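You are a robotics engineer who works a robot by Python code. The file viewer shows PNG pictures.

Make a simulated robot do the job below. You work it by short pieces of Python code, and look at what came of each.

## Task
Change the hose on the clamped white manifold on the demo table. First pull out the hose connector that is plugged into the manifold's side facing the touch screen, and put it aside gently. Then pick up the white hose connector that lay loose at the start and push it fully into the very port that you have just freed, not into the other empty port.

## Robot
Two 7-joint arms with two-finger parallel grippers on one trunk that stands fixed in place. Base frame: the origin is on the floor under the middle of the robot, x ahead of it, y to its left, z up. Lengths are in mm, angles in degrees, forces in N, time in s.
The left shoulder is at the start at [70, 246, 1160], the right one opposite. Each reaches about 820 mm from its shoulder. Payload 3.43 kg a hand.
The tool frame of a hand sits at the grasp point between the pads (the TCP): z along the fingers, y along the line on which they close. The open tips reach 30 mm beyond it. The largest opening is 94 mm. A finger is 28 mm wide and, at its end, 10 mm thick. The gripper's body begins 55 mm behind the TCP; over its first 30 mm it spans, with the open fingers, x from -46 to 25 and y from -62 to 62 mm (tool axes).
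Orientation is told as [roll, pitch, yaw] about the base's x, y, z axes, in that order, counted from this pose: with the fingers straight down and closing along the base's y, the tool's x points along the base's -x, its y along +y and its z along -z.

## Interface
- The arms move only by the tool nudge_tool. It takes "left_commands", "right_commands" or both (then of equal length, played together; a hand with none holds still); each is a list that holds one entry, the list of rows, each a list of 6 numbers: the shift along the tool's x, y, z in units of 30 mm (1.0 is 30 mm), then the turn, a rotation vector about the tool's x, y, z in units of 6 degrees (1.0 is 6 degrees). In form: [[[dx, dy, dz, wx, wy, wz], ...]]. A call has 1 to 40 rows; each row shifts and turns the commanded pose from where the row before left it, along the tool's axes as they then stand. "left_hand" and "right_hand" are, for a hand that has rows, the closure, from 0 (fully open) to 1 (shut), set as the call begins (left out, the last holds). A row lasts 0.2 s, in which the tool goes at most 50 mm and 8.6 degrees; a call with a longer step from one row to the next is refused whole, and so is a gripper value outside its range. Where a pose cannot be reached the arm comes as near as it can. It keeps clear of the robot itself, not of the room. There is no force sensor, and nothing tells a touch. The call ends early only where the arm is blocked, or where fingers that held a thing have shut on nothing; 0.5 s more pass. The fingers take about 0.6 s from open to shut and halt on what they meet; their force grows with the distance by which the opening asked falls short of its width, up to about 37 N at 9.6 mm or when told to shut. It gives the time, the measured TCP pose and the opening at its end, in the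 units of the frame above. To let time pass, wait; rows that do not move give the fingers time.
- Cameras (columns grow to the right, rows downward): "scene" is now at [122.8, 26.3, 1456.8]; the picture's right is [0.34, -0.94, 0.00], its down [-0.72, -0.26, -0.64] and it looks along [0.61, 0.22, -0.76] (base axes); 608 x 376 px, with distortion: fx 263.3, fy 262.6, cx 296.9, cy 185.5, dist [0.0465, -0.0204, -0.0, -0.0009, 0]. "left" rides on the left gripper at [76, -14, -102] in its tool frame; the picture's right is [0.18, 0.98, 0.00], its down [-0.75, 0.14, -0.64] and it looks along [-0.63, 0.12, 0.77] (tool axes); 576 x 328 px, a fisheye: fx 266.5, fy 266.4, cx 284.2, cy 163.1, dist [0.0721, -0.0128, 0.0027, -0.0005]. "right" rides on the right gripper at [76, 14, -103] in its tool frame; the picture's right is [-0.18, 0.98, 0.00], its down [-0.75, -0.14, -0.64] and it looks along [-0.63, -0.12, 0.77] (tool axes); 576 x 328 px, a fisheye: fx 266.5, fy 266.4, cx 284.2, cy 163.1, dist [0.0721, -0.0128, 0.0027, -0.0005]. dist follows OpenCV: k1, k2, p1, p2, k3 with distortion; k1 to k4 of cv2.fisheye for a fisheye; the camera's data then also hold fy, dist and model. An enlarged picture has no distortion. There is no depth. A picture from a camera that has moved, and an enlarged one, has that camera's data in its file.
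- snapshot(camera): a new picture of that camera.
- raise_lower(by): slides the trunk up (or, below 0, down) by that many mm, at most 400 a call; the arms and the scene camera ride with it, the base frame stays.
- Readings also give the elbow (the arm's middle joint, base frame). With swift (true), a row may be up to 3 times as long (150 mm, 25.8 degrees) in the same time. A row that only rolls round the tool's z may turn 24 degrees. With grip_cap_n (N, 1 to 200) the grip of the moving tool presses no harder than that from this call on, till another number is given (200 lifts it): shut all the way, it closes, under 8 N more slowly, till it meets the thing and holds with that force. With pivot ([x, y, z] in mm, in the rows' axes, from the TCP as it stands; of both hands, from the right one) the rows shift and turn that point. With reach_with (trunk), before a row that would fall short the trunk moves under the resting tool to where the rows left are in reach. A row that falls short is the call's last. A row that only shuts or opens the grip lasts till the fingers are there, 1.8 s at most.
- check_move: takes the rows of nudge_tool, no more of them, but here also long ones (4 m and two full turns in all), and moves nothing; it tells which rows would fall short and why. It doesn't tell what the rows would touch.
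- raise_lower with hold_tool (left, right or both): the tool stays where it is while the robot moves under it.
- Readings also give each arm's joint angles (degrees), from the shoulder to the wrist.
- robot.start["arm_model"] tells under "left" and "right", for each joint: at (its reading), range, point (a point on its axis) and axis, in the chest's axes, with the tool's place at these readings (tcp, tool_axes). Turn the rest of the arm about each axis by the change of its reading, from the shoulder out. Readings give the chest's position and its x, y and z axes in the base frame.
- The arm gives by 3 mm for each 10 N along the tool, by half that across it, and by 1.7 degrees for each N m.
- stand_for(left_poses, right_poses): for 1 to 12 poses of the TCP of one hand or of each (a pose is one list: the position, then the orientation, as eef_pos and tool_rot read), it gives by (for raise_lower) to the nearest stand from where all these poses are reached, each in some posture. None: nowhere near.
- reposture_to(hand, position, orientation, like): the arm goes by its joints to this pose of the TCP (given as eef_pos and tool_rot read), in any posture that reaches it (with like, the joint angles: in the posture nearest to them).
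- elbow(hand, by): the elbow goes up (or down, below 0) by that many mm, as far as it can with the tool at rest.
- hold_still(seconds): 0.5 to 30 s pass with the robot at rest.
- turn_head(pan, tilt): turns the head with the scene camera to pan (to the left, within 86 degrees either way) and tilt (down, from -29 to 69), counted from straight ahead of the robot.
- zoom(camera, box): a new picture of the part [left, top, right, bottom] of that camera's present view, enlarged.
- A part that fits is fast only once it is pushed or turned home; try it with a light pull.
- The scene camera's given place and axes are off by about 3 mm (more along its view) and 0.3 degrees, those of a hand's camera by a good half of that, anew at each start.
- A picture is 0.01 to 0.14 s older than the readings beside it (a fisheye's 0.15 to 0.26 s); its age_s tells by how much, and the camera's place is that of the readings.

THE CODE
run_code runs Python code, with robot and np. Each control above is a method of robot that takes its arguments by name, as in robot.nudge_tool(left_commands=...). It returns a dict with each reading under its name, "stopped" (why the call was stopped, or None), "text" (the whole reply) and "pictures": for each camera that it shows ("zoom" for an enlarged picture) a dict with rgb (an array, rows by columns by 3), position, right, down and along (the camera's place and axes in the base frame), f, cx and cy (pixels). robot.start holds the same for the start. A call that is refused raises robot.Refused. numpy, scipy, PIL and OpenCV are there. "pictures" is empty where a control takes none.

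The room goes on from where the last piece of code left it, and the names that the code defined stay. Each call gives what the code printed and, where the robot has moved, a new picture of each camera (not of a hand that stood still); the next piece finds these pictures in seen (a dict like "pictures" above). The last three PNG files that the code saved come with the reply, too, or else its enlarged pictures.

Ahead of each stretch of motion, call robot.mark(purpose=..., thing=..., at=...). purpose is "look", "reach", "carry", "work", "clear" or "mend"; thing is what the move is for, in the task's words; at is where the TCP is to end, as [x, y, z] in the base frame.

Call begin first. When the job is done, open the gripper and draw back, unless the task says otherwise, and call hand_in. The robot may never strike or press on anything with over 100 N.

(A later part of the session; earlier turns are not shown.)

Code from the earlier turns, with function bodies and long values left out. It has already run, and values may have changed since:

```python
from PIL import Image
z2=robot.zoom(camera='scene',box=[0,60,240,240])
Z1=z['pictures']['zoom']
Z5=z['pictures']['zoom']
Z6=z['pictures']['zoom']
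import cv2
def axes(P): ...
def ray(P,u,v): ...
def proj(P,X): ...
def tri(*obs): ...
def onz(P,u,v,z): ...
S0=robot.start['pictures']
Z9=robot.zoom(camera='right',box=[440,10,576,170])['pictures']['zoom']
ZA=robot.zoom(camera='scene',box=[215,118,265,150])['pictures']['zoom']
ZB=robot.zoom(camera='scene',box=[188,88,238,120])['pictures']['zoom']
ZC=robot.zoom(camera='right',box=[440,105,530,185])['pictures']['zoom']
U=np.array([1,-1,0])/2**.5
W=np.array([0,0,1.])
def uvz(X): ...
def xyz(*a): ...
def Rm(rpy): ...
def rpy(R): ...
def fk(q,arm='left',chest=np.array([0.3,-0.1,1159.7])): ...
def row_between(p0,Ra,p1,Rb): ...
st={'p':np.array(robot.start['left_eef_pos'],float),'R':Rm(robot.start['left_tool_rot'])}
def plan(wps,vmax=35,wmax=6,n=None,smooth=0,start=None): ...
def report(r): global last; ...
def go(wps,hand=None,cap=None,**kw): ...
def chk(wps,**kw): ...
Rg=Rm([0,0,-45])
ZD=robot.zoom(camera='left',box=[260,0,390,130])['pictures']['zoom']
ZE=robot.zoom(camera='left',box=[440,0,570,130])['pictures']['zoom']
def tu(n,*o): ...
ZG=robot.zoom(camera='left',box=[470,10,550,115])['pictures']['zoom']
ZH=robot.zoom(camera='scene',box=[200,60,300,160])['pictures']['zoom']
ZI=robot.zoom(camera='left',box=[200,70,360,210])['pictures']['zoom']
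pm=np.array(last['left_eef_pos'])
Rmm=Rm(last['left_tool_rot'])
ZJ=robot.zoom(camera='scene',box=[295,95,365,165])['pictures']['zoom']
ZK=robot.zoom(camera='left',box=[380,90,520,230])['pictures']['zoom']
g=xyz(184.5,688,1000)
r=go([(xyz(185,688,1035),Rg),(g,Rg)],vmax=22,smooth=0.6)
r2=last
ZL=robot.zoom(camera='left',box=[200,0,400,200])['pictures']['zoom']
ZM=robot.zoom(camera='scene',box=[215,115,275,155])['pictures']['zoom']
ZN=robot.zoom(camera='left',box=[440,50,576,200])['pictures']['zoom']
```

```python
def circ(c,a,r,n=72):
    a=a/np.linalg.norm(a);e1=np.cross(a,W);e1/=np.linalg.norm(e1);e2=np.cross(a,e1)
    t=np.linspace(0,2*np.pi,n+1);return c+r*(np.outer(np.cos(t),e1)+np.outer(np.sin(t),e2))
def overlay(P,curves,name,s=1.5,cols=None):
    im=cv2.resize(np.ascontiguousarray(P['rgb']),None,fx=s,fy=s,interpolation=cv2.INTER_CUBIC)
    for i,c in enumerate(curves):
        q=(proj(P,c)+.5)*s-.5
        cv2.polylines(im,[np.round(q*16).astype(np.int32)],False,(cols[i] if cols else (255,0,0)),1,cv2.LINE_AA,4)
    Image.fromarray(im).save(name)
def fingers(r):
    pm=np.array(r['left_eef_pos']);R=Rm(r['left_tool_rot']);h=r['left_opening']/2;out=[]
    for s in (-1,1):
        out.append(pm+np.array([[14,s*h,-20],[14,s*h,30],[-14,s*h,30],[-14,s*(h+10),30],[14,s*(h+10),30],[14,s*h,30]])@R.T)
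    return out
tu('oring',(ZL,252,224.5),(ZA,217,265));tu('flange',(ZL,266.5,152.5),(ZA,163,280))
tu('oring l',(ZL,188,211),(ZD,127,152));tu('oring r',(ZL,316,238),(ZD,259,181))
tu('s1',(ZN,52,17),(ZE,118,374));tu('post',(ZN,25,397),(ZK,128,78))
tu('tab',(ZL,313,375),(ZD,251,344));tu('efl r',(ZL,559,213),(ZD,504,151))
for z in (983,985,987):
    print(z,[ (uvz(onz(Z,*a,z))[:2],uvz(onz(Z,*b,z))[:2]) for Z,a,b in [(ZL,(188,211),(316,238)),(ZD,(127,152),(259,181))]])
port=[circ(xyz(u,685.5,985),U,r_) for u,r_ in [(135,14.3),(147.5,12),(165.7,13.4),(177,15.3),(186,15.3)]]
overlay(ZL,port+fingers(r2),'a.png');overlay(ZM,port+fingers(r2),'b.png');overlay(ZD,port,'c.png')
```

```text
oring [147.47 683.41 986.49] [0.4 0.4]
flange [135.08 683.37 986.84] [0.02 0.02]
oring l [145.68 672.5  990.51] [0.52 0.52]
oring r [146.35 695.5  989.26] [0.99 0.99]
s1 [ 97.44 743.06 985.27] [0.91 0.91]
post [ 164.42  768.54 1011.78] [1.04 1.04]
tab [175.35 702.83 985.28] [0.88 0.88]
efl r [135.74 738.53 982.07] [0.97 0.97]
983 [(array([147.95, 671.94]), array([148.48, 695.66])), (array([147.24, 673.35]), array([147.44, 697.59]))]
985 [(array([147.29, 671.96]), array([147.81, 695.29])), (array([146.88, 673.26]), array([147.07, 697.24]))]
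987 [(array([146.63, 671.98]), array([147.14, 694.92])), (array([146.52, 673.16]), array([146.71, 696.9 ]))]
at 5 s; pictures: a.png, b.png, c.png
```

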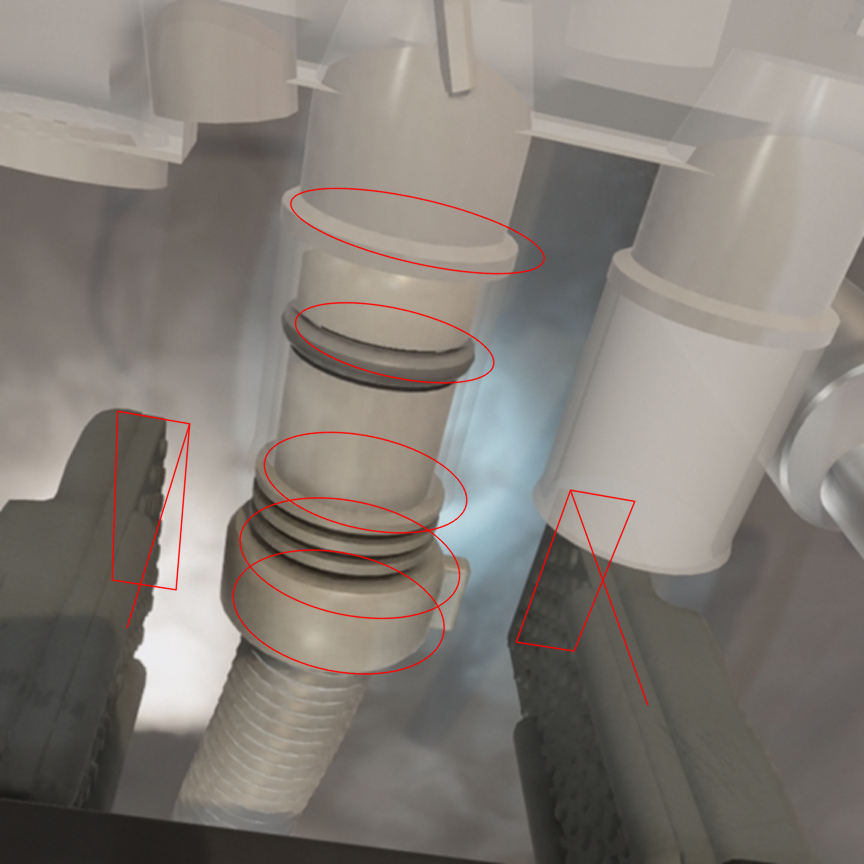

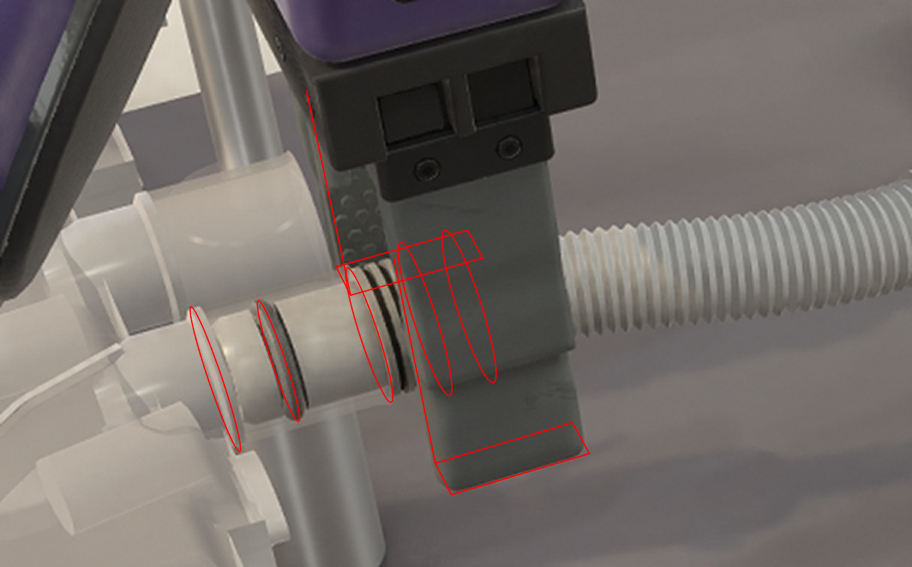

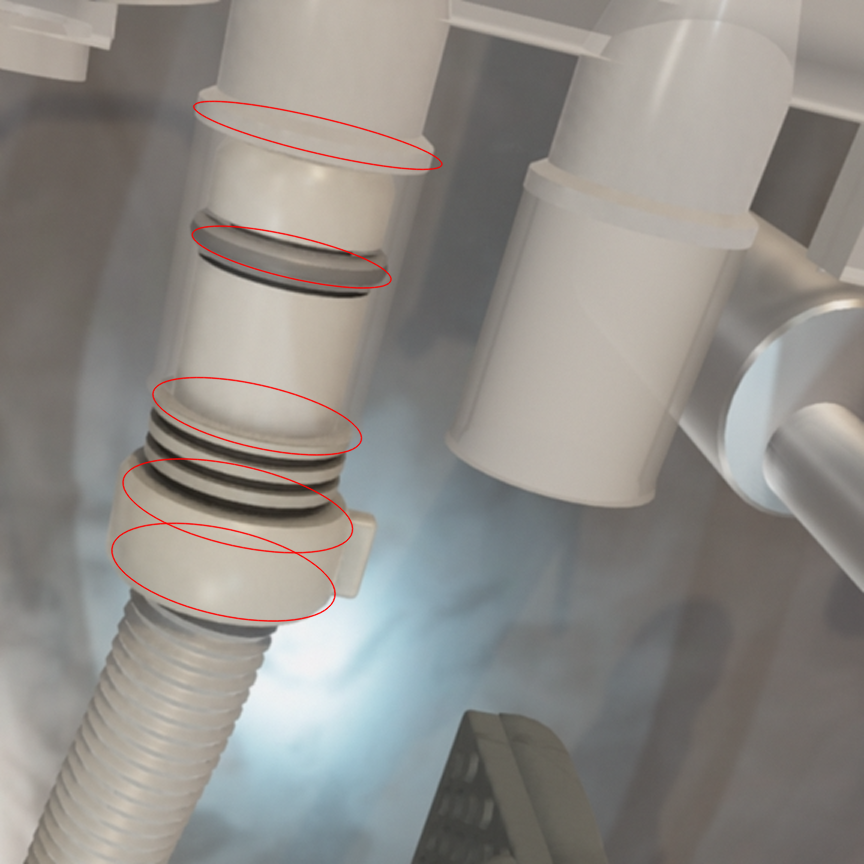

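```python
g=xyz(184.5,686,1000)
robot.mark(purpose='reach',thing='plugged hose connector',at=[float(v) for v in g])
rows=[[float(v) for v in row_between(st['p'],st['R'],g,Rg)],[0]*6,[0]*6]
r=robot.nudge_tool(left_commands=[rows],left_hand=1.0);st['p']=g;report(r);r3=r
ZO=robot.zoom(camera='left',box=[200,0,400,200])['pictures']['zoom']
ZP=robot.zoom(camera='scene',box=[215,115,275,155])['pictures']['zoom']
print(uvz(ZO['position']))
```

```text
t 5.6 stopped None pos [616.1, 356.1, 1000.6] uvz [ 183.85  687.45 1000.6 ] rot [0.0, 0.1, -45.2] open 29.9
  cmd-meas uvz [ 0.65 -1.45 -0.6 ] cmd rot [  0.   0. -45.] q [124.1, -6.4, -29.8, 65.8, 52.6, -78.4, -49.2] elbow [323.3, 229.0, 1301.9] chest [0.7, 0.0, 1159.6]
[ 106.91  671.33 1102.2 ]
at 6 s; pictures: scene, left, 059_zoom.png, 060_zoom.png
```

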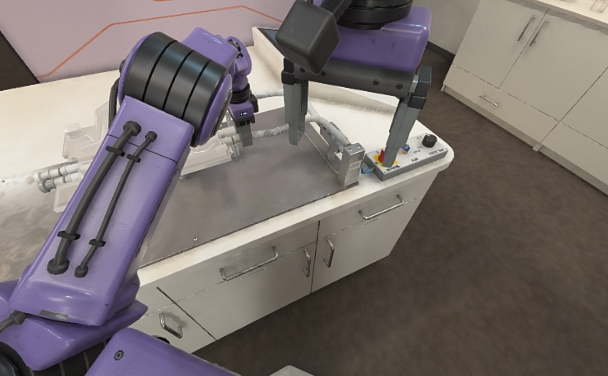

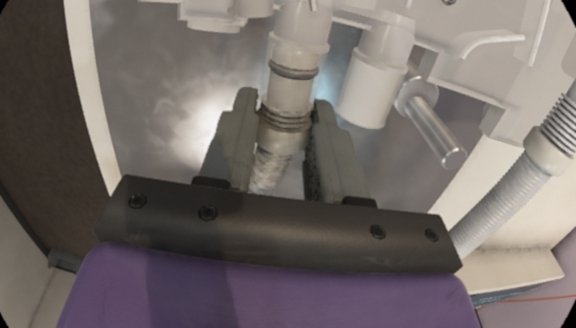

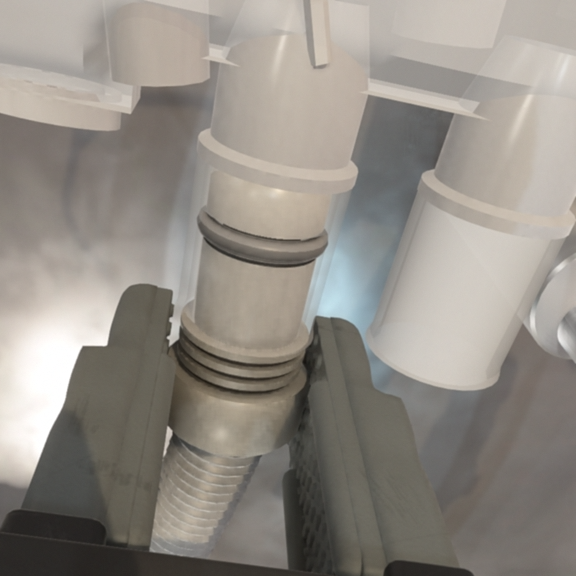

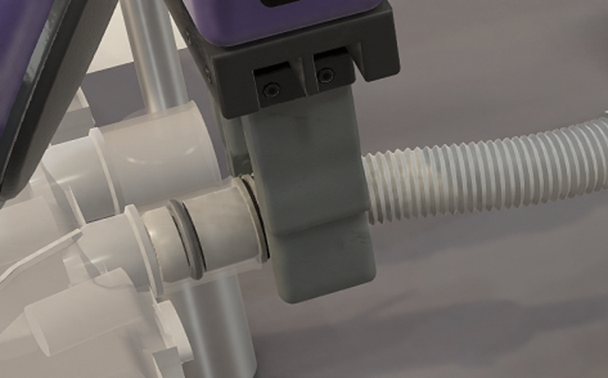

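```python
g=xyz(184.5+44,686,1000)
robot.mark(purpose='work',thing='plugged hose connector',at=[float(v) for v in g])
r=go([(g,Rg)],n=9);r4=r
ZQ=robot.zoom(camera='left',box=[200,0,400,200])['pictures']['zoom']
ZR=robot.zoom(camera='scene',box=[215,115,275,155])['pictures']['zoom']
ZS=robot.zoom(camera='scene',box=[200,80,380,200])['pictures']['zoom']
print(uvz(ZQ['position']))
```

```text
t 8.1 stopped None pos [642.1, 329.3, 1000.8] uvz [ 221.18  686.88 1000.8 ] rot [0.0, 0.4, -45.1] open 29.9
  cmd-meas uvz [ 7.32 -0.88 -0.8 ] cmd rot [  0.   0. -45.] q [119.0, -6.1, -28.0, 54.8, 52.6, -84.0, -40.5] elbow [335.4, 229.9, 1276.9] chest [-1.4, 2.4, 1159.8]
[ 146.65  671.61 1103.3 ]
at 8 s; pictures: scene, left, 063_zoom.png, 064_zoom.png, 065_zoom.png
```

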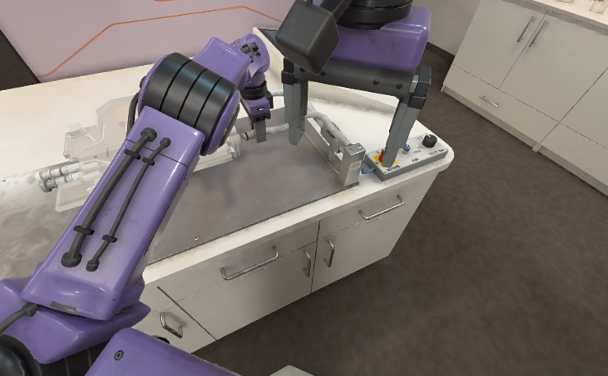

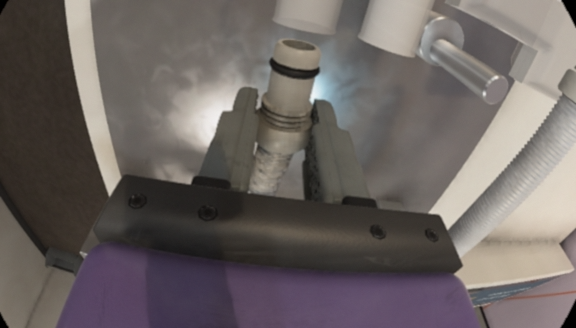

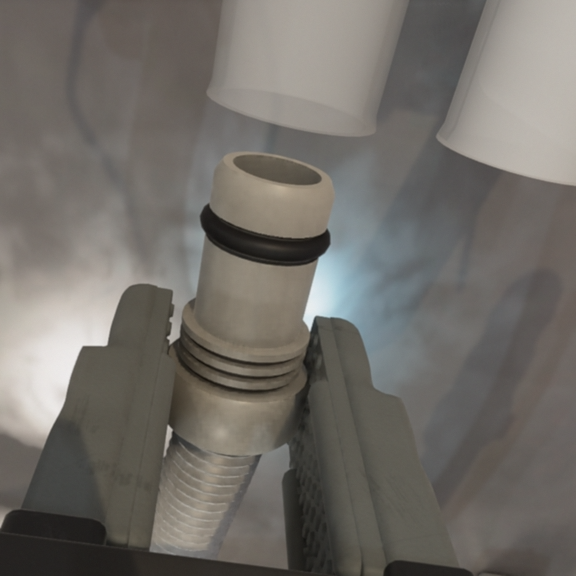

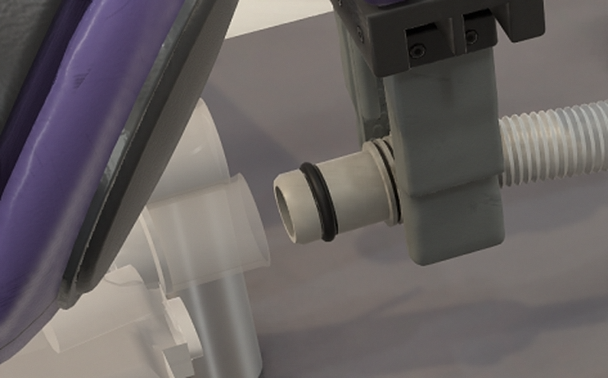

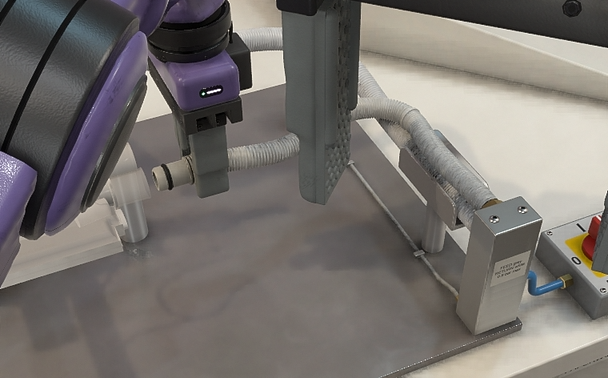

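```python
s=robot.snapshot(camera='scene');print(s['text'])
ZT=robot.zoom(camera='scene',box=[265,90,365,160])['pictures']['zoom']
ZU=robot.zoom(camera='right',box=[300,90,480,220])['pictures']['zoom']
ZV=robot.zoom(camera='left',box=[200,0,400,200])['pictures']['zoom']
print(uvz(ZV['position']),ZT['position'],ZR['position'],ZU['position'])
```

```text
taken
[ 146.65  671.61 1103.3 ] [ 120.6   28.3 1456.8] [ 120.6   28.3 1456.8] [ 276.    72.4 1385.1]
at 8 s; pictures: 068_zoom.png, 069_zoom.png, 070_zoom.png
```

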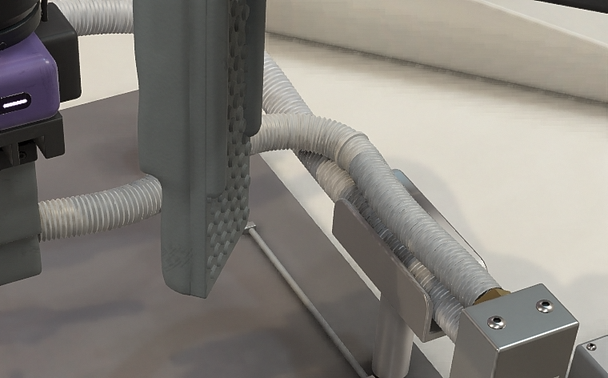

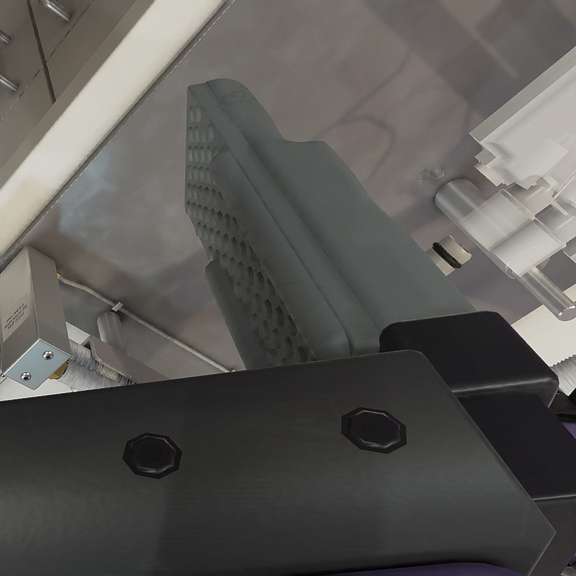

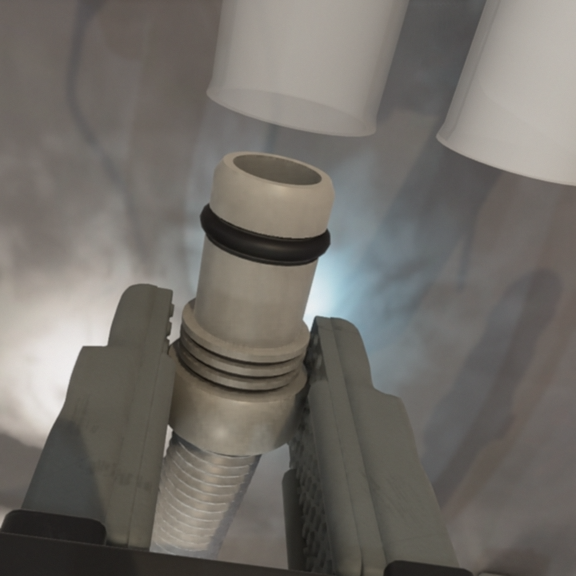

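```python
print('ring2 before',uvz(onz(ZJ,243,130,975)),'after',uvz(onz(ZT,350,148,975)))
print('before');
for p in [(28,192),(75,172),(175,128),(210,125)]: print(uvz(onz(ZJ,*p,978)))
print('after')
for p in [(45,222),(100,212),(150,193),(255,132),(300,130)]: print(uvz(onz(ZT,*p,978)))
print('mouth',uvz(onz(ZQ,207,94,985.5)),uvz(onz(ZQ,376,128,985.5)),uvz(onz(ZR,255,220,985.5)))
print('oring',uvz(onz(ZQ,200,214,985.5)),uvz(onz(ZQ,331,240,985.5)),uvz(onz(ZR,320,202,985.5)))
tu('cyl base',(ZU,447,195),(ZS,133,238));tu('clip',(ZU,118,307),(ZS,419,254))
tu('mani corner',(ZU,471,134),(ZS,122,252))
tu('mani corner',(ZC,90,118),(Z1,286,352))
print('plate back edge',uvz(onz(ZS,130,120,877)),uvz(onz(ZS,280,85,877)))
print('plate front edge',uvz(onz(ZS,380,370,877)),uvz(onz(ZS,520,320,877)))
print('plate screw',*tri((S0['scene'],195,239),(Z9,211,353)))
print('plate screw left',*tri((z2['pictures']['zoom'],54,255),(Z5,422,326)))
```

```text
ring2 before [413.64 683.27 975.  ] after [429.13 684.92 975.  ]
before
[281.66 680.14 978.  ]
[311.32 685.15 978.  ]
[377.97 697.53 978.  ]
[396.97 691.67 978.  ]
after
[247.91 692.25 978.  ]
[277.65 687.71 978.  ]
[308.55 691.45 978.  ]
[385.28 717.56 978.  ]
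[409.38 708.43 978.  ]
mouth [166.64 670.41 985.5 ] [166.41 697.97 985.5 ] [166.29 685.6  985.5 ]
oring [185.   672.01 985.5 ] [185.21 695.73 985.5 ] [186.08 685.37 985.5 ]
cyl base [162.16 814.04 811.24] [0.15 0.15]
clip [422.34 630.74 840.83] [0.83 0.83]
mani corner [123.9  620.95 976.86] [0.71 0.71]
mani corner [125.12 615.22 982.27] [1.33 1.33]
plate back edge [206.8  935.48 877.  ] [392.7  927.05 877.  ]
plate front edge [299.81 487.61 877.  ] [444.04 484.28 877.  ]
plate screw [347.43 381.36 850.19] [1.69 1.69]
plate screw left [316.87 986.19 871.47] [0.04 0.04]
at 8 s; pictures: none, as the robot has not moved
```

```python
tu('clip2',(ZI,411,451),(ZJ,168,201));tu('clip2',(ZI,411,451),(ZT,250,228))
ZW=robot.zoom(camera='left',box=[60,0,260,190])['pictures']['zoom']
ZX=robot.zoom(camera='scene',box=[180,140,300,250])['pictures']['zoom']
ZY=robot.zoom(camera='left',box=[380,0,576,220])['pictures']['zoom']
```

```text
clip2 [414.17 774.32 858.32] [1.03 1.03]
clip2 [413.   773.87 859.14] [0.72 0.72]
at 8 s; pictures: 071_zoom.png, 072_zoom.png, 073_zoom.png
```

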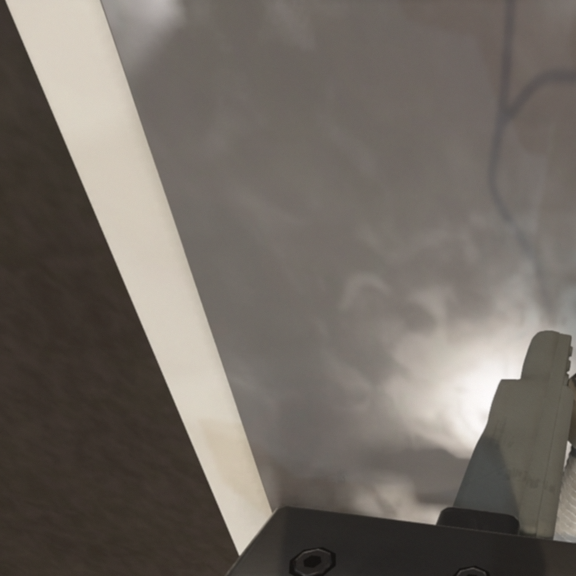

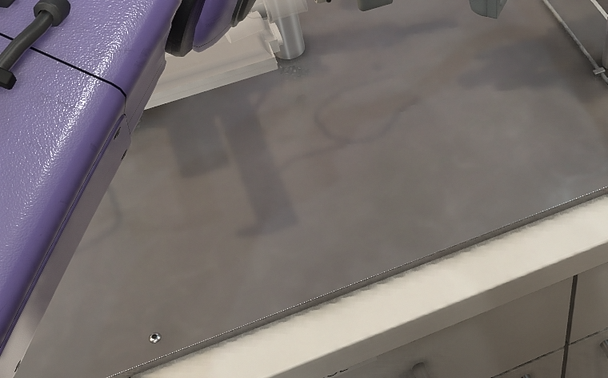

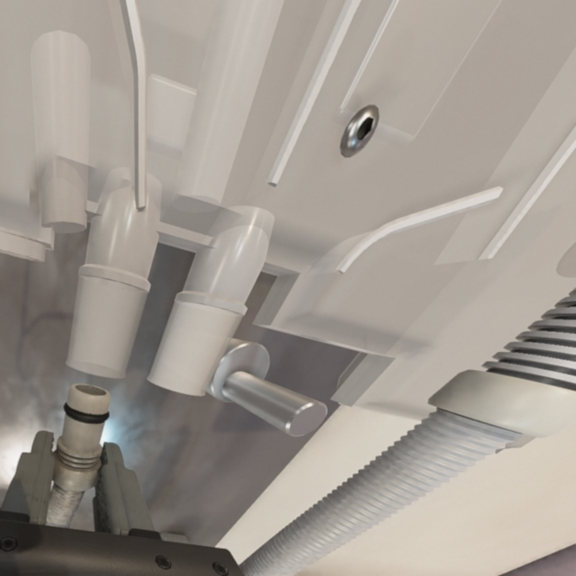

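```python
for z in (845,855,865,875):
    print(z,'front L',uvz(onz(ZW,100,0,z))[:2],uvz(onz(ZW,274,513,z))[:2],'S',uvz(onz(ZX,130,369,z))[:2],uvz(onz(ZX,606,188,z))[:2])
    print(z,'back L',uvz(onz(ZY,340,408,z))[:2],uvz(onz(ZY,217,543,z))[:2],'S',uvz(onz(Z1,300,164,z))[:2],uvz(onz(Z1,530,104,z))[:2])
```

```text
845 front L [165.98 480.27] [427.35 480.82] S [-46.77 501.48] [356.25 500.31]
845 back L [178.23 969.35] [409.52 964.44] S [212.44 971.59] [415.09 970.07]
855 front L [165.23 487.67] [416.49 488.2 ] S [-44.94 495.  ] [351.5  493.85]
855 back L [177.01 957.82] [399.34 953.1 ] S [210.08 957.43] [409.42 955.93]
865 front L [164.49 495.08] [405.62 495.59] S [-43.11 488.52] [346.74 487.39]
865 back L [175.79 946.29] [389.17 941.77] S [207.73 943.28] [403.75 941.8 ]
875 front L [163.74 502.49] [394.75 502.98] S [-41.28 482.05] [341.98 480.94]
875 back L [174.56 934.77] [378.99 930.43] S [205.37 929.12] [398.08 927.67]
at 8 s; pictures: none, as the robot has not moved
```

```python
def tcp_for(c,R,off): return xyz(c)-R@np.array(off,float)
offo=[2.5,0,15]
Ra_=Rm([0,-5,-25]);Rb_=Rm([0,-14,-10])
wps=[(tcp_for((211,622,968),Ra_,offo),Ra_),(tcp_for((231,582,897),Rb_,offo),Rb_)]
rows,poses=plan(wps,vmax=24,smooth=1.0)
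rows2,poses2=plan([(tcp_for((232,580,881),Rb_,offo),Rb_)],n=3,start=poses[-1])
t=robot.check_move(left_commands=[rows+rows2])['text'];print(len(rows),t)
if 'every row' in t:
    robot.mark(purpose='carry',thing='pulled-out hose connector',at=[float(v) for v in poses2[-1][0]])
    r=robot.nudge_tool(left_commands=[rows+rows2]);st['p'],st['R']=poses2[-1];report(r);r5=r
    A1=robot.zoom(camera='left',box=[200,0,400,200])['pictures']['zoom']
    c=proj(S0['scene'],xyz(232,580,881));print(c)
    A2=robot.zoom(camera='scene',box=[int(c[0]-35),int(c[1]-22),int(c[0]+35),int(c[1]+22)])['pictures']['zoom']
    A3=robot.zoom(camera='scene',box=[200,90,380,220])['pictures']['zoom']
```

```text
10 every row is in reach
t 11.2 stopped None pos [571.6, 247.5, 896.2] uvz [229.17 579.19 896.2 ] rot [0.1, -14.2, -10.1] open 29.9
  cmd-meas uvz [ 1.84  0.12 -0.04] cmd rot [ -0. -14. -10.] q [131.0, -12.0, -10.8, 95.9, 48.7, -31.6, -33.3] elbow [302.2, 188.6, 1326.5] chest [0.0, 1.0, 1159.8]
[278.14 181.92]
at 11 s; pictures: scene, left, 076_zoom.png, 077_zoom.png, 078_zoom.png
```

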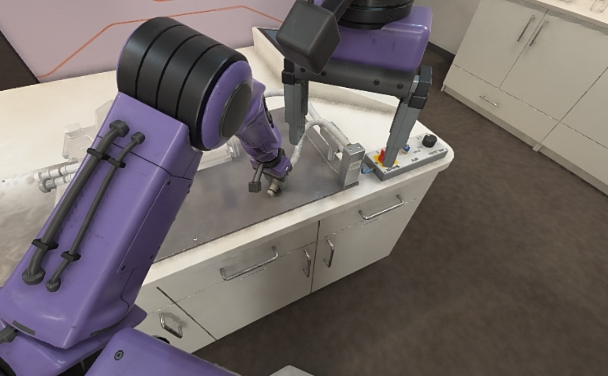

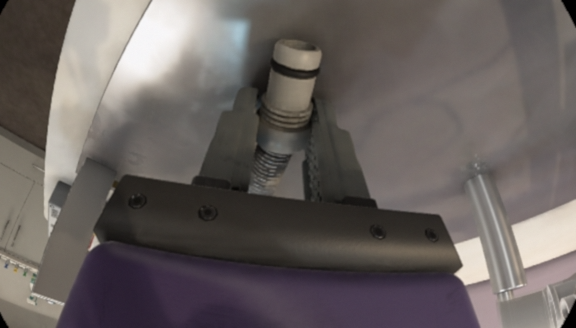

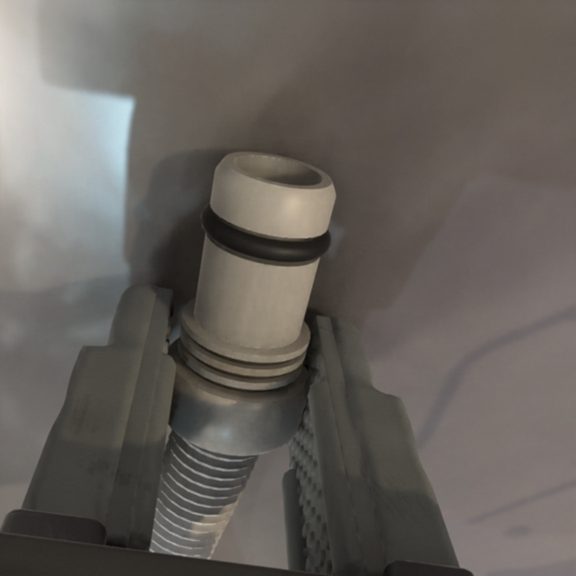

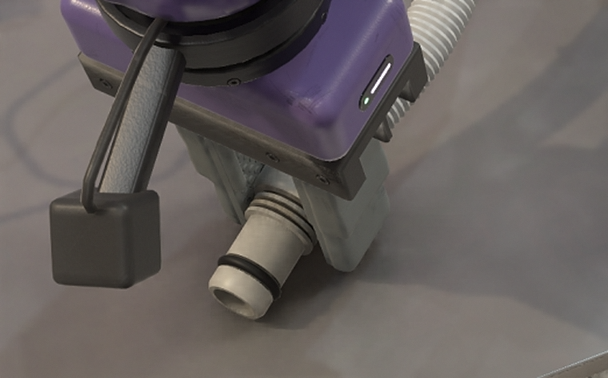

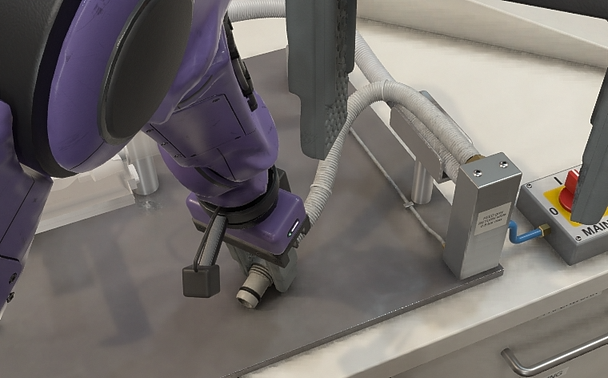

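```python
robot.mark(purpose='clear',thing='pulled-out hose connector',at=[float(v) for v in st['p']])
r=robot.nudge_tool(left_commands=[[[0]*6]],left_hand=1.0,grip_cap_n=2);report(r)
A4=robot.zoom(camera='left',box=[200,0,400,200])['pictures']['zoom']
A5=robot.zoom(camera='scene',box=[int(c[0]-35),int(c[1]-22),int(c[0]+35),int(c[1]+22)])['pictures']['zoom']
```

```text
t 12.1 stopped None pos [571.2, 247.6, 896.6] uvz [228.82 578.98 896.6 ] rot [0.1, -14.3, -10.0] open 30.6
  cmd-meas uvz [ 2.19  0.33 -0.44] cmd rot [ -0. -14. -10.] q [131.1, -11.8, -10.8, 96.0, 48.7, -31.5, -33.3] elbow [302.2, 188.6, 1326.5] chest [-0.3, 0.7, 1159.8]
at 12 s; pictures: scene, 081_zoom.png, 082_zoom.png
```

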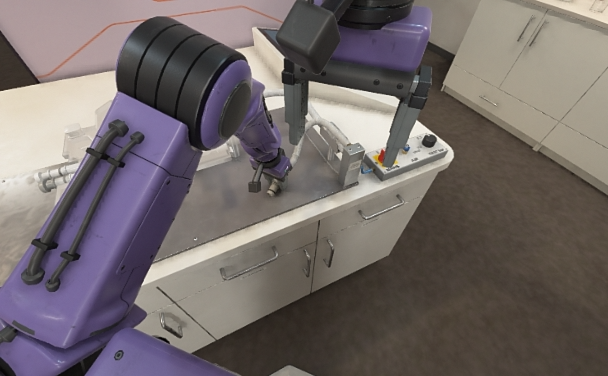

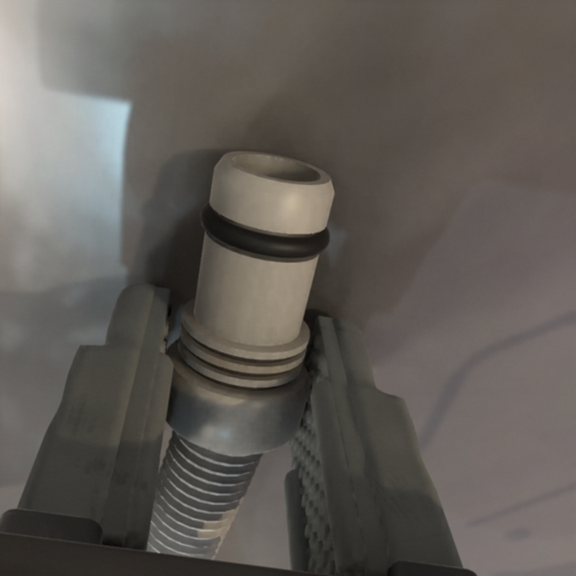

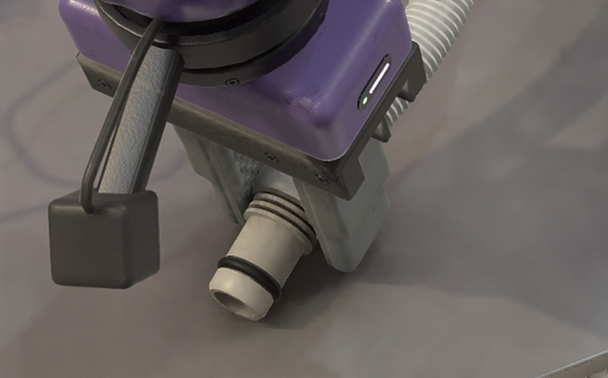

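```python
r=robot.nudge_tool(left_commands=[[[0]*6]],left_hand=0.48);report(r)
A6=robot.zoom(camera='left',box=[200,0,400,200])['pictures']['zoom']
A7=robot.zoom(camera='scene',box=[int(c[0]-35),int(c[1]-22),int(c[0]+35),int(c[1]+22)])['pictures']['zoom']
A8=robot.zoom(camera='scene',box=[200,90,380,220])['pictures']['zoom']
```

```text
t 12.8 stopped None pos [570.5, 248.2, 896.3] uvz [227.9  578.91 896.3 ] rot [0.2, -14.1, -10.3] open 48.9
  cmd-meas uvz [ 3.11  0.4  -0.14] cmd rot [ -0. -14. -10.] q [131.0, -11.6, -10.7, 96.0, 48.6, -31.4, -33.7] elbow [301.6, 193.4, 1325.2] chest [-0.2, 0.9, 1159.8]
at 13 s; pictures: scene, left, 085_zoom.png, 086_zoom.png, 087_zoom.png
```

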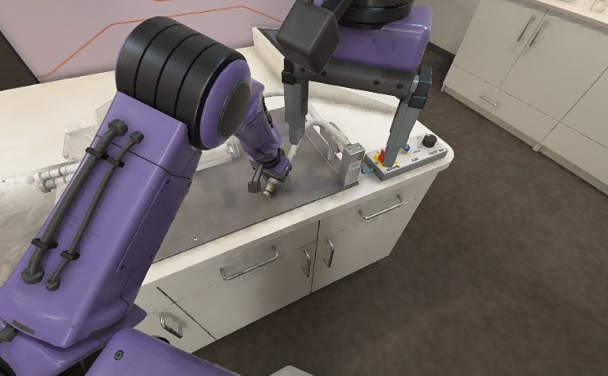

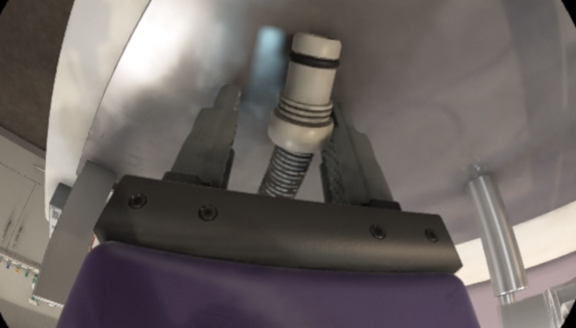

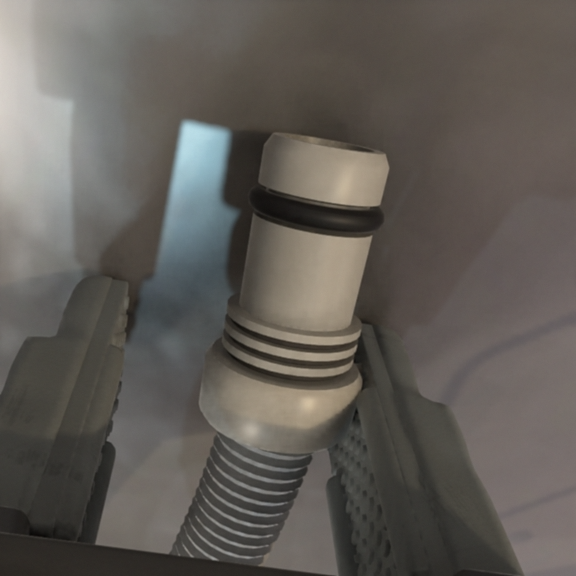

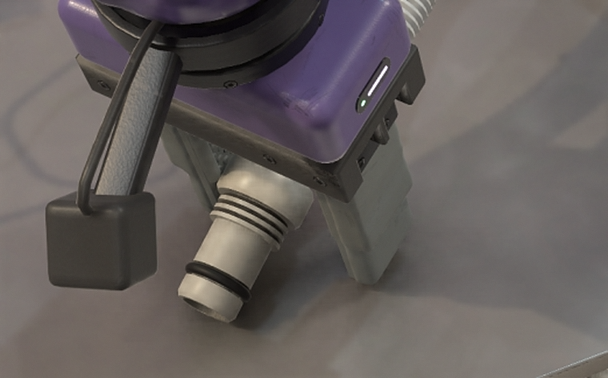

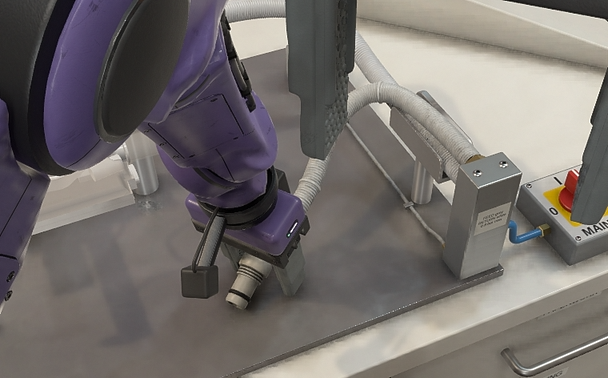

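```python
r=robot.nudge_tool(left_commands=[[[0]*6]],left_hand=0.05);report(r)
A9=robot.zoom(camera='left',box=[200,0,400,200])['pictures']['zoom']
A10=robot.zoom(camera='scene',box=[int(c[0]-35),int(c[1]-22),int(c[0]+35),int(c[1]+22)])['pictures']['zoom']
A11=robot.zoom(camera='scene',box=[200,90,380,220])['pictures']['zoom']
```

```text
t 13.6 stopped None pos [570.6, 248.3, 896.1] uvz [227.9  579.05 896.1 ] rot [0.2, -14.1, -10.3] open 88.7
  cmd-meas uvz [3.11 0.26 0.06] cmd rot [ -0. -14. -10.] q [131.0, -11.6, -10.7, 96.0, 48.6, -31.4, -33.7] elbow [302.2, 189.4, 1325.5] chest [0.1, 0.8, 1159.8]
at 14 s; pictures: scene, left, 090_zoom.png, 091_zoom.png, 092_zoom.png
```

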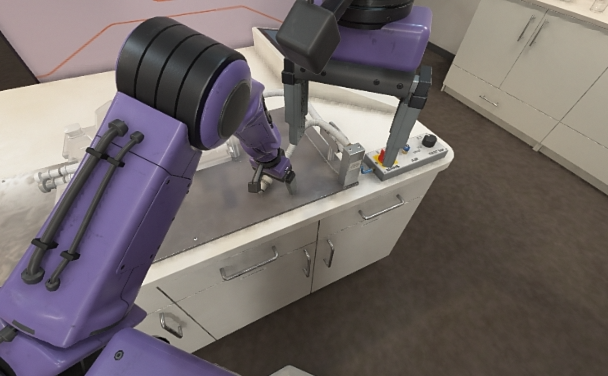

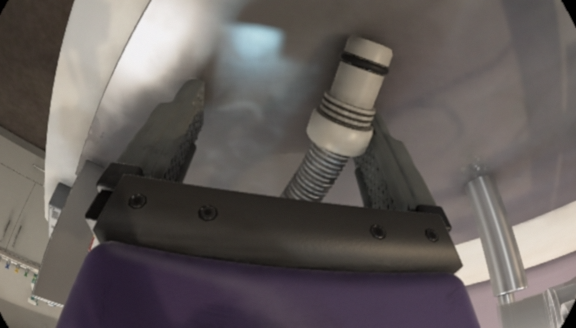

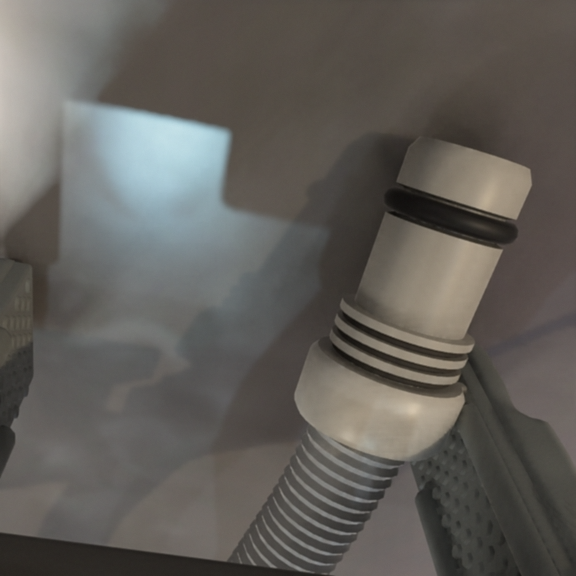

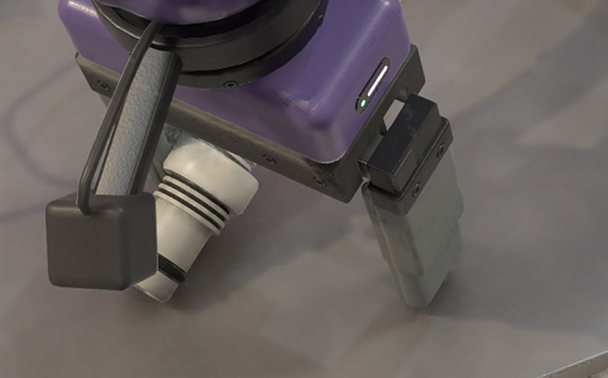

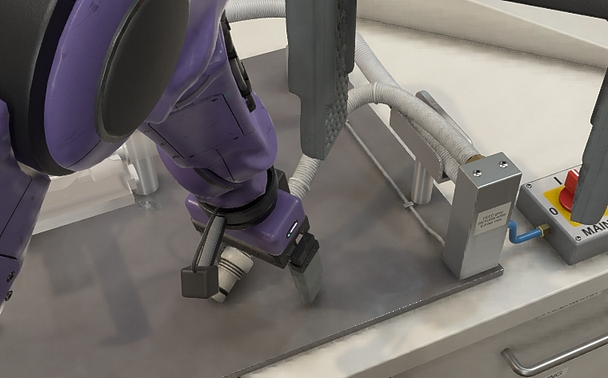

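```python
st['p']=np.array(last['left_eef_pos'],float)
Rc_=Rm([0,4,-16]);g=xyz(234,655,903)
if 'every row' in chk([(g,Rc_)],n=9):
    robot.mark(purpose='carry',thing='pulled-out hose connector',at=[float(v) for v in g])
    r=go([(g,Rc_)],n=9)
    B1=robot.zoom(camera='left',box=[160,0,440,220])['pictures']['zoom']
    B2=robot.zoom(camera='scene',box=[200,90,380,220])['pictures']['zoom']
```

```text
9 every row is in reach
t 15.9 stopped None pos [629.1, 296.6, 903.2] uvz [235.11 654.57 903.2 ] rot [0.1, 3.9, -16.2] open 88.6
  cmd-meas uvz [-1.11  0.43 -0.2 ] cmd rot [ -0.   4. -16.] q [112.0, -6.2, -20.0, 57.0, 42.5, -73.2, -9.9] elbow [348.8, 225.1, 1242.4] chest [-0.1, 0.8, 1159.8]
at 16 s; pictures: scene, left, 096_zoom.png, 097_zoom.png
```

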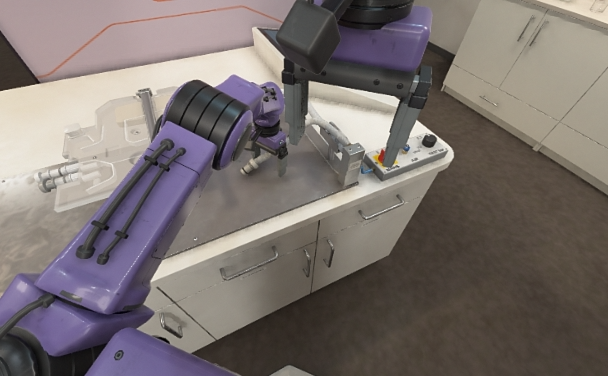

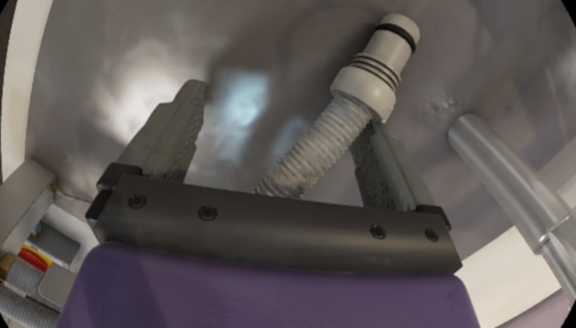

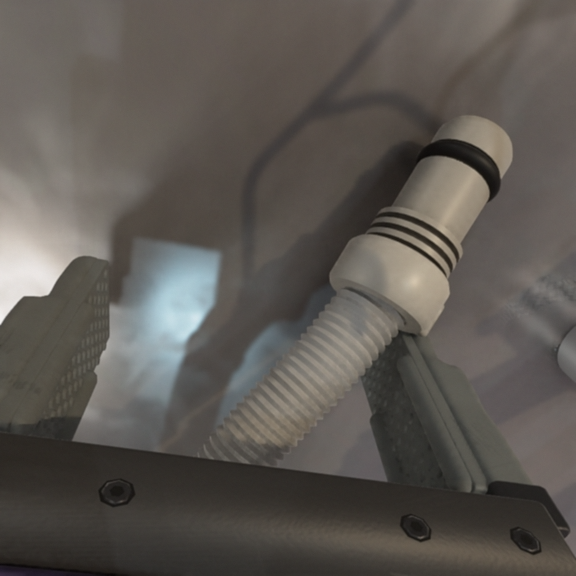

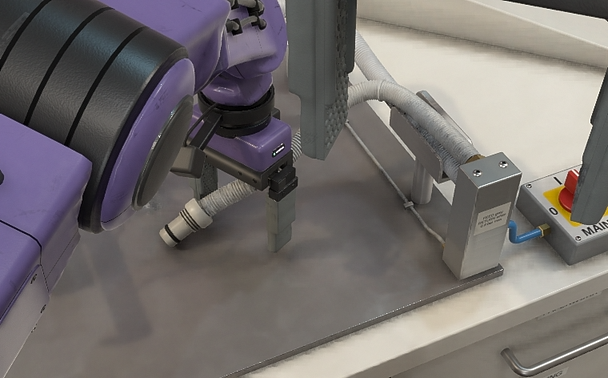

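```python
B3=robot.zoom(camera='scene',box=[232,140,292,180])['pictures']['zoom']
B4=robot.zoom(camera='left',box=[310,10,440,150])['pictures']['zoom']
pm=np.array(last['left_eef_pos']);Rmm=Rm(last['left_tool_rot'])
for n,a,b in [('oring',(459,173),(171,234)),('collar',(390,282),(197,214)),('hose0',(368,308),(207,207))]:
    X=tu(n,(B1,*a),(B2,*b));print('  tool',Rmm.T@(xyz(X)-pm))
```

```text
oring [158.79 665.65 878.34] [0.91 0.91]
  tool [59.71 46.43 29.07]
collar [188.94 665.79 895.  ] [0.44 0.44]
  tool [34.42 32.06 10.63]
hose0 [197.75 661.5  904.76] [1.23 1.23]
  tool [29.44 24.07  0.48]
at 16 s; pictures: 099_zoom.png, 100_zoom.png
```

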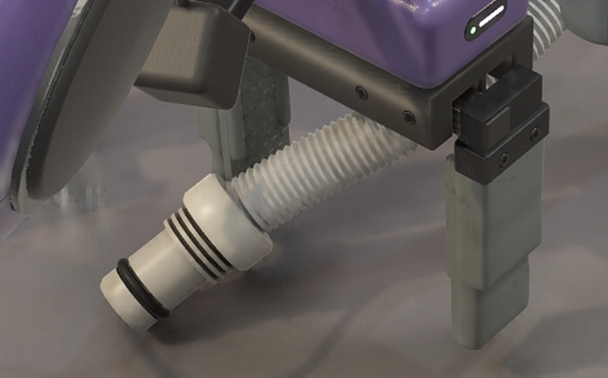

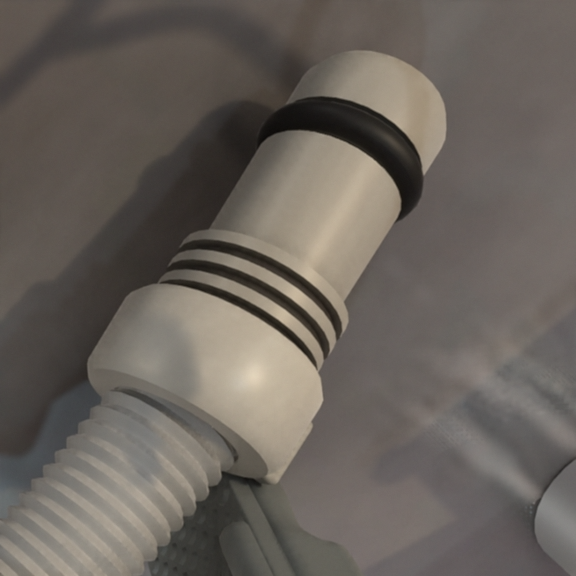

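```python
Rl=Rm([17,0,-45]);col=xyz(143.7,833.5,1016)
pre=col-(23+52)*Rl[:,2]
wps=[(xyz(240,655,975),Rm([0,4,-18])),(xyz(222,690,1075),Rm([5,2,-30])),(pre,Rl)]
if 'every row' in chk(wps,vmax=34,smooth=1.0):
    robot.mark(purpose='reach',thing='loose white hose connector',at=[float(v) for v in pre])
    r=go(wps,vmax=34,smooth=1.0,cap=200);r6=r
    C1=robot.zoom(camera='left',box=[220,0,380,150])['pictures']['zoom']
    C2=robot.zoom(camera='scene',box=[180,60,380,220])['pictures']['zoom']
    C3=robot.zoom(camera='right',box=[440,105,540,195])['pictures']['zoom']
```

```text
13 every row is in reach
t 19.1 stopped None pos [677.6, 469.8, 1088.2] uvz [ 146.94  811.33 1088.2 ] rot [16.9, 0.1, -44.9] open 88.6
  cmd-meas uvz [-3.24  0.24 -0.48] cmd rot [ 17.   0. -45.] q [120.9, 10.0, -23.8, 38.6, 31.5, -80.2, -43.1] elbow [324.9, 310.0, 1278.9] chest [0.4, -0.3, 1158.6]
at 19 s; pictures: scene, left, 103_zoom.png, 104_zoom.png, 105_zoom.png
```

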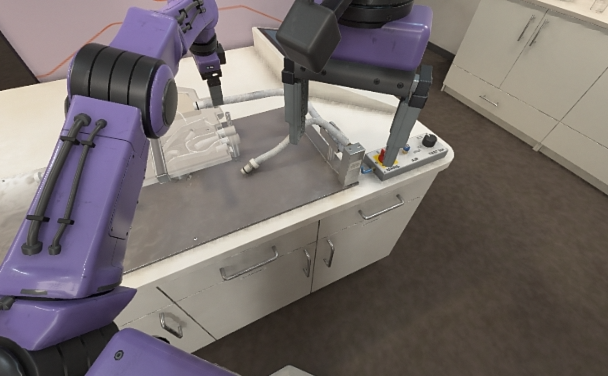

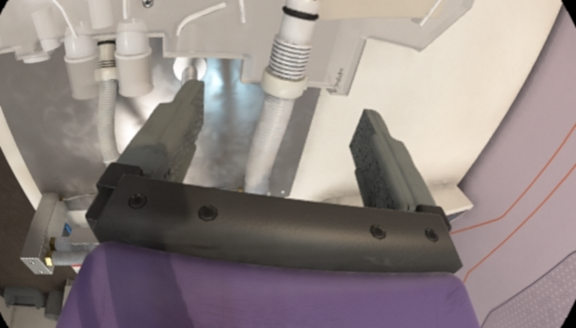

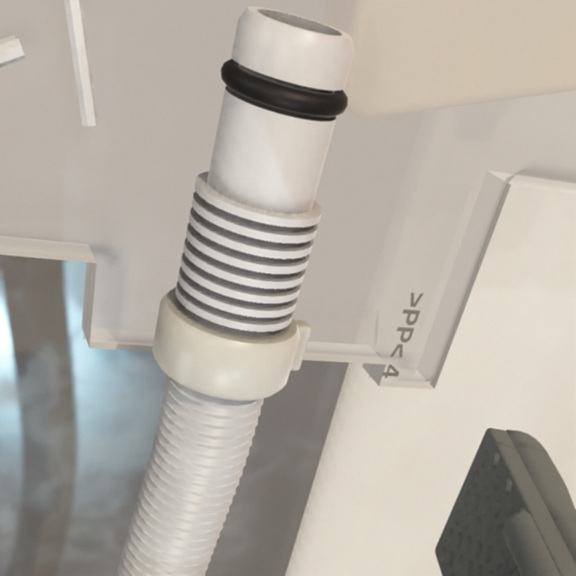

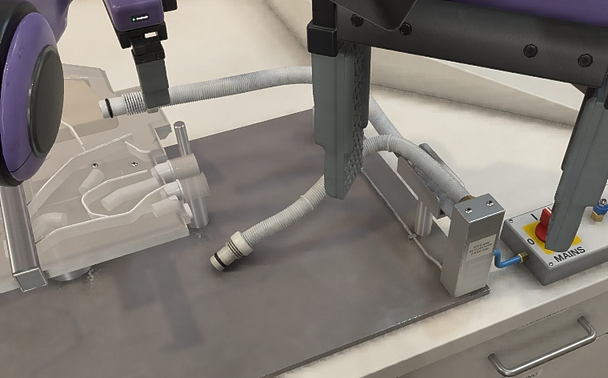

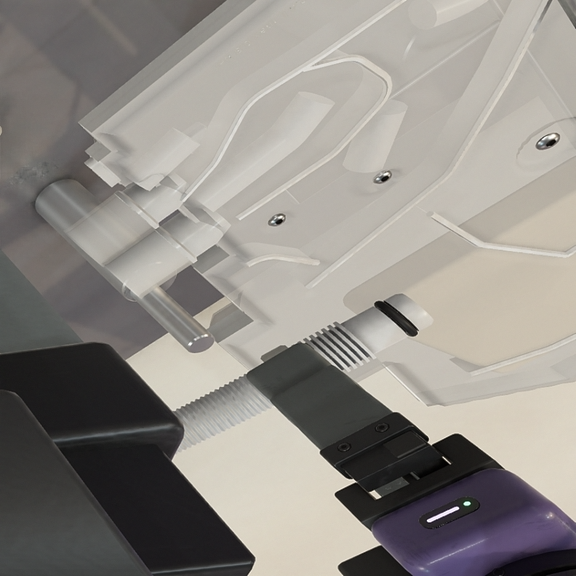

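```python
st['p']=st['p']+xyz(3.11,0.26,0.06)
pts={}
for n,a,b in [('tip',(295,22),(79,222)),('oring',(284.5,85.5),(122,215)),('ribs0',(259,196),(201,199)),('collar',(226,346),(322,175))]:
    pts[n]=tu(n,(C1,*a),(ZB,*b))
tu('oring L',(C1,284.5,85.5),(ZG,348,191));tu('collar L',(C1,226,346),(ZG,121,452))
tu('text',(C1,417,300),(ZG,277,442));tu('rib end',(C1,88,125),(ZG,52,232));tu('rib end',(C1,88,125),(Z1,174,155))
tu('corner',(C1,436,387),(ZB,352,93))
a=pts['oring']-pts['collar'];print(a,np.degrees(np.arctan2(a[1],-a[0])),np.degrees(np.arcsin(a[2]/np.linalg.norm(a))))
for z in (1016,): print(uvz(onz(C1,155,330,z)),uvz(onz(C1,297,362,z)))
def conn(c,a):
    a=a/np.linalg.norm(a)
    return [circ(c+a*s,a,r_) for s,r_ in [(-5,15.3),(5,15.3),(30,12.9),(49.3,11.9),(60,9.3)]]
m=conn(xyz(pts['collar']),xyz(a))
overlay(C1,m,'a.png');overlay(ZB,m,'b.png');overlay(ZG,m,'c.png')
```

```text
tip [  84.21  830.41 1020.94] [0.01 0.01]
oring [  94.11  831.47 1019.36] [0.33 0.33]
ribs0 [ 113.15  831.13 1018.64] [0.49 0.49]
collar [ 143.58  830.55 1017.81] [0.1 0.1]
oring L [  94.1   831.89 1018.41] [0.2 0.2]
collar L [ 143.34  830.37 1018.11] [0.22 0.22]
text [137.37 885.86 998.87] [0.32 0.32]
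rib end [109.24 801.24 996.09] [0.11 0.11]
rib end [109.46 801.47 994.93] [0.12 0.12]
corner [163.81 904.91 993.64] [1.03 1.03]
[-49.46   0.92   1.55] 1.0676597997162673 1.7933750195260685
[ 141.9   814.84 1016.  ] [ 147.3  849.1 1016. ]
at 19 s; pictures: a.png, b.png, c.png
```

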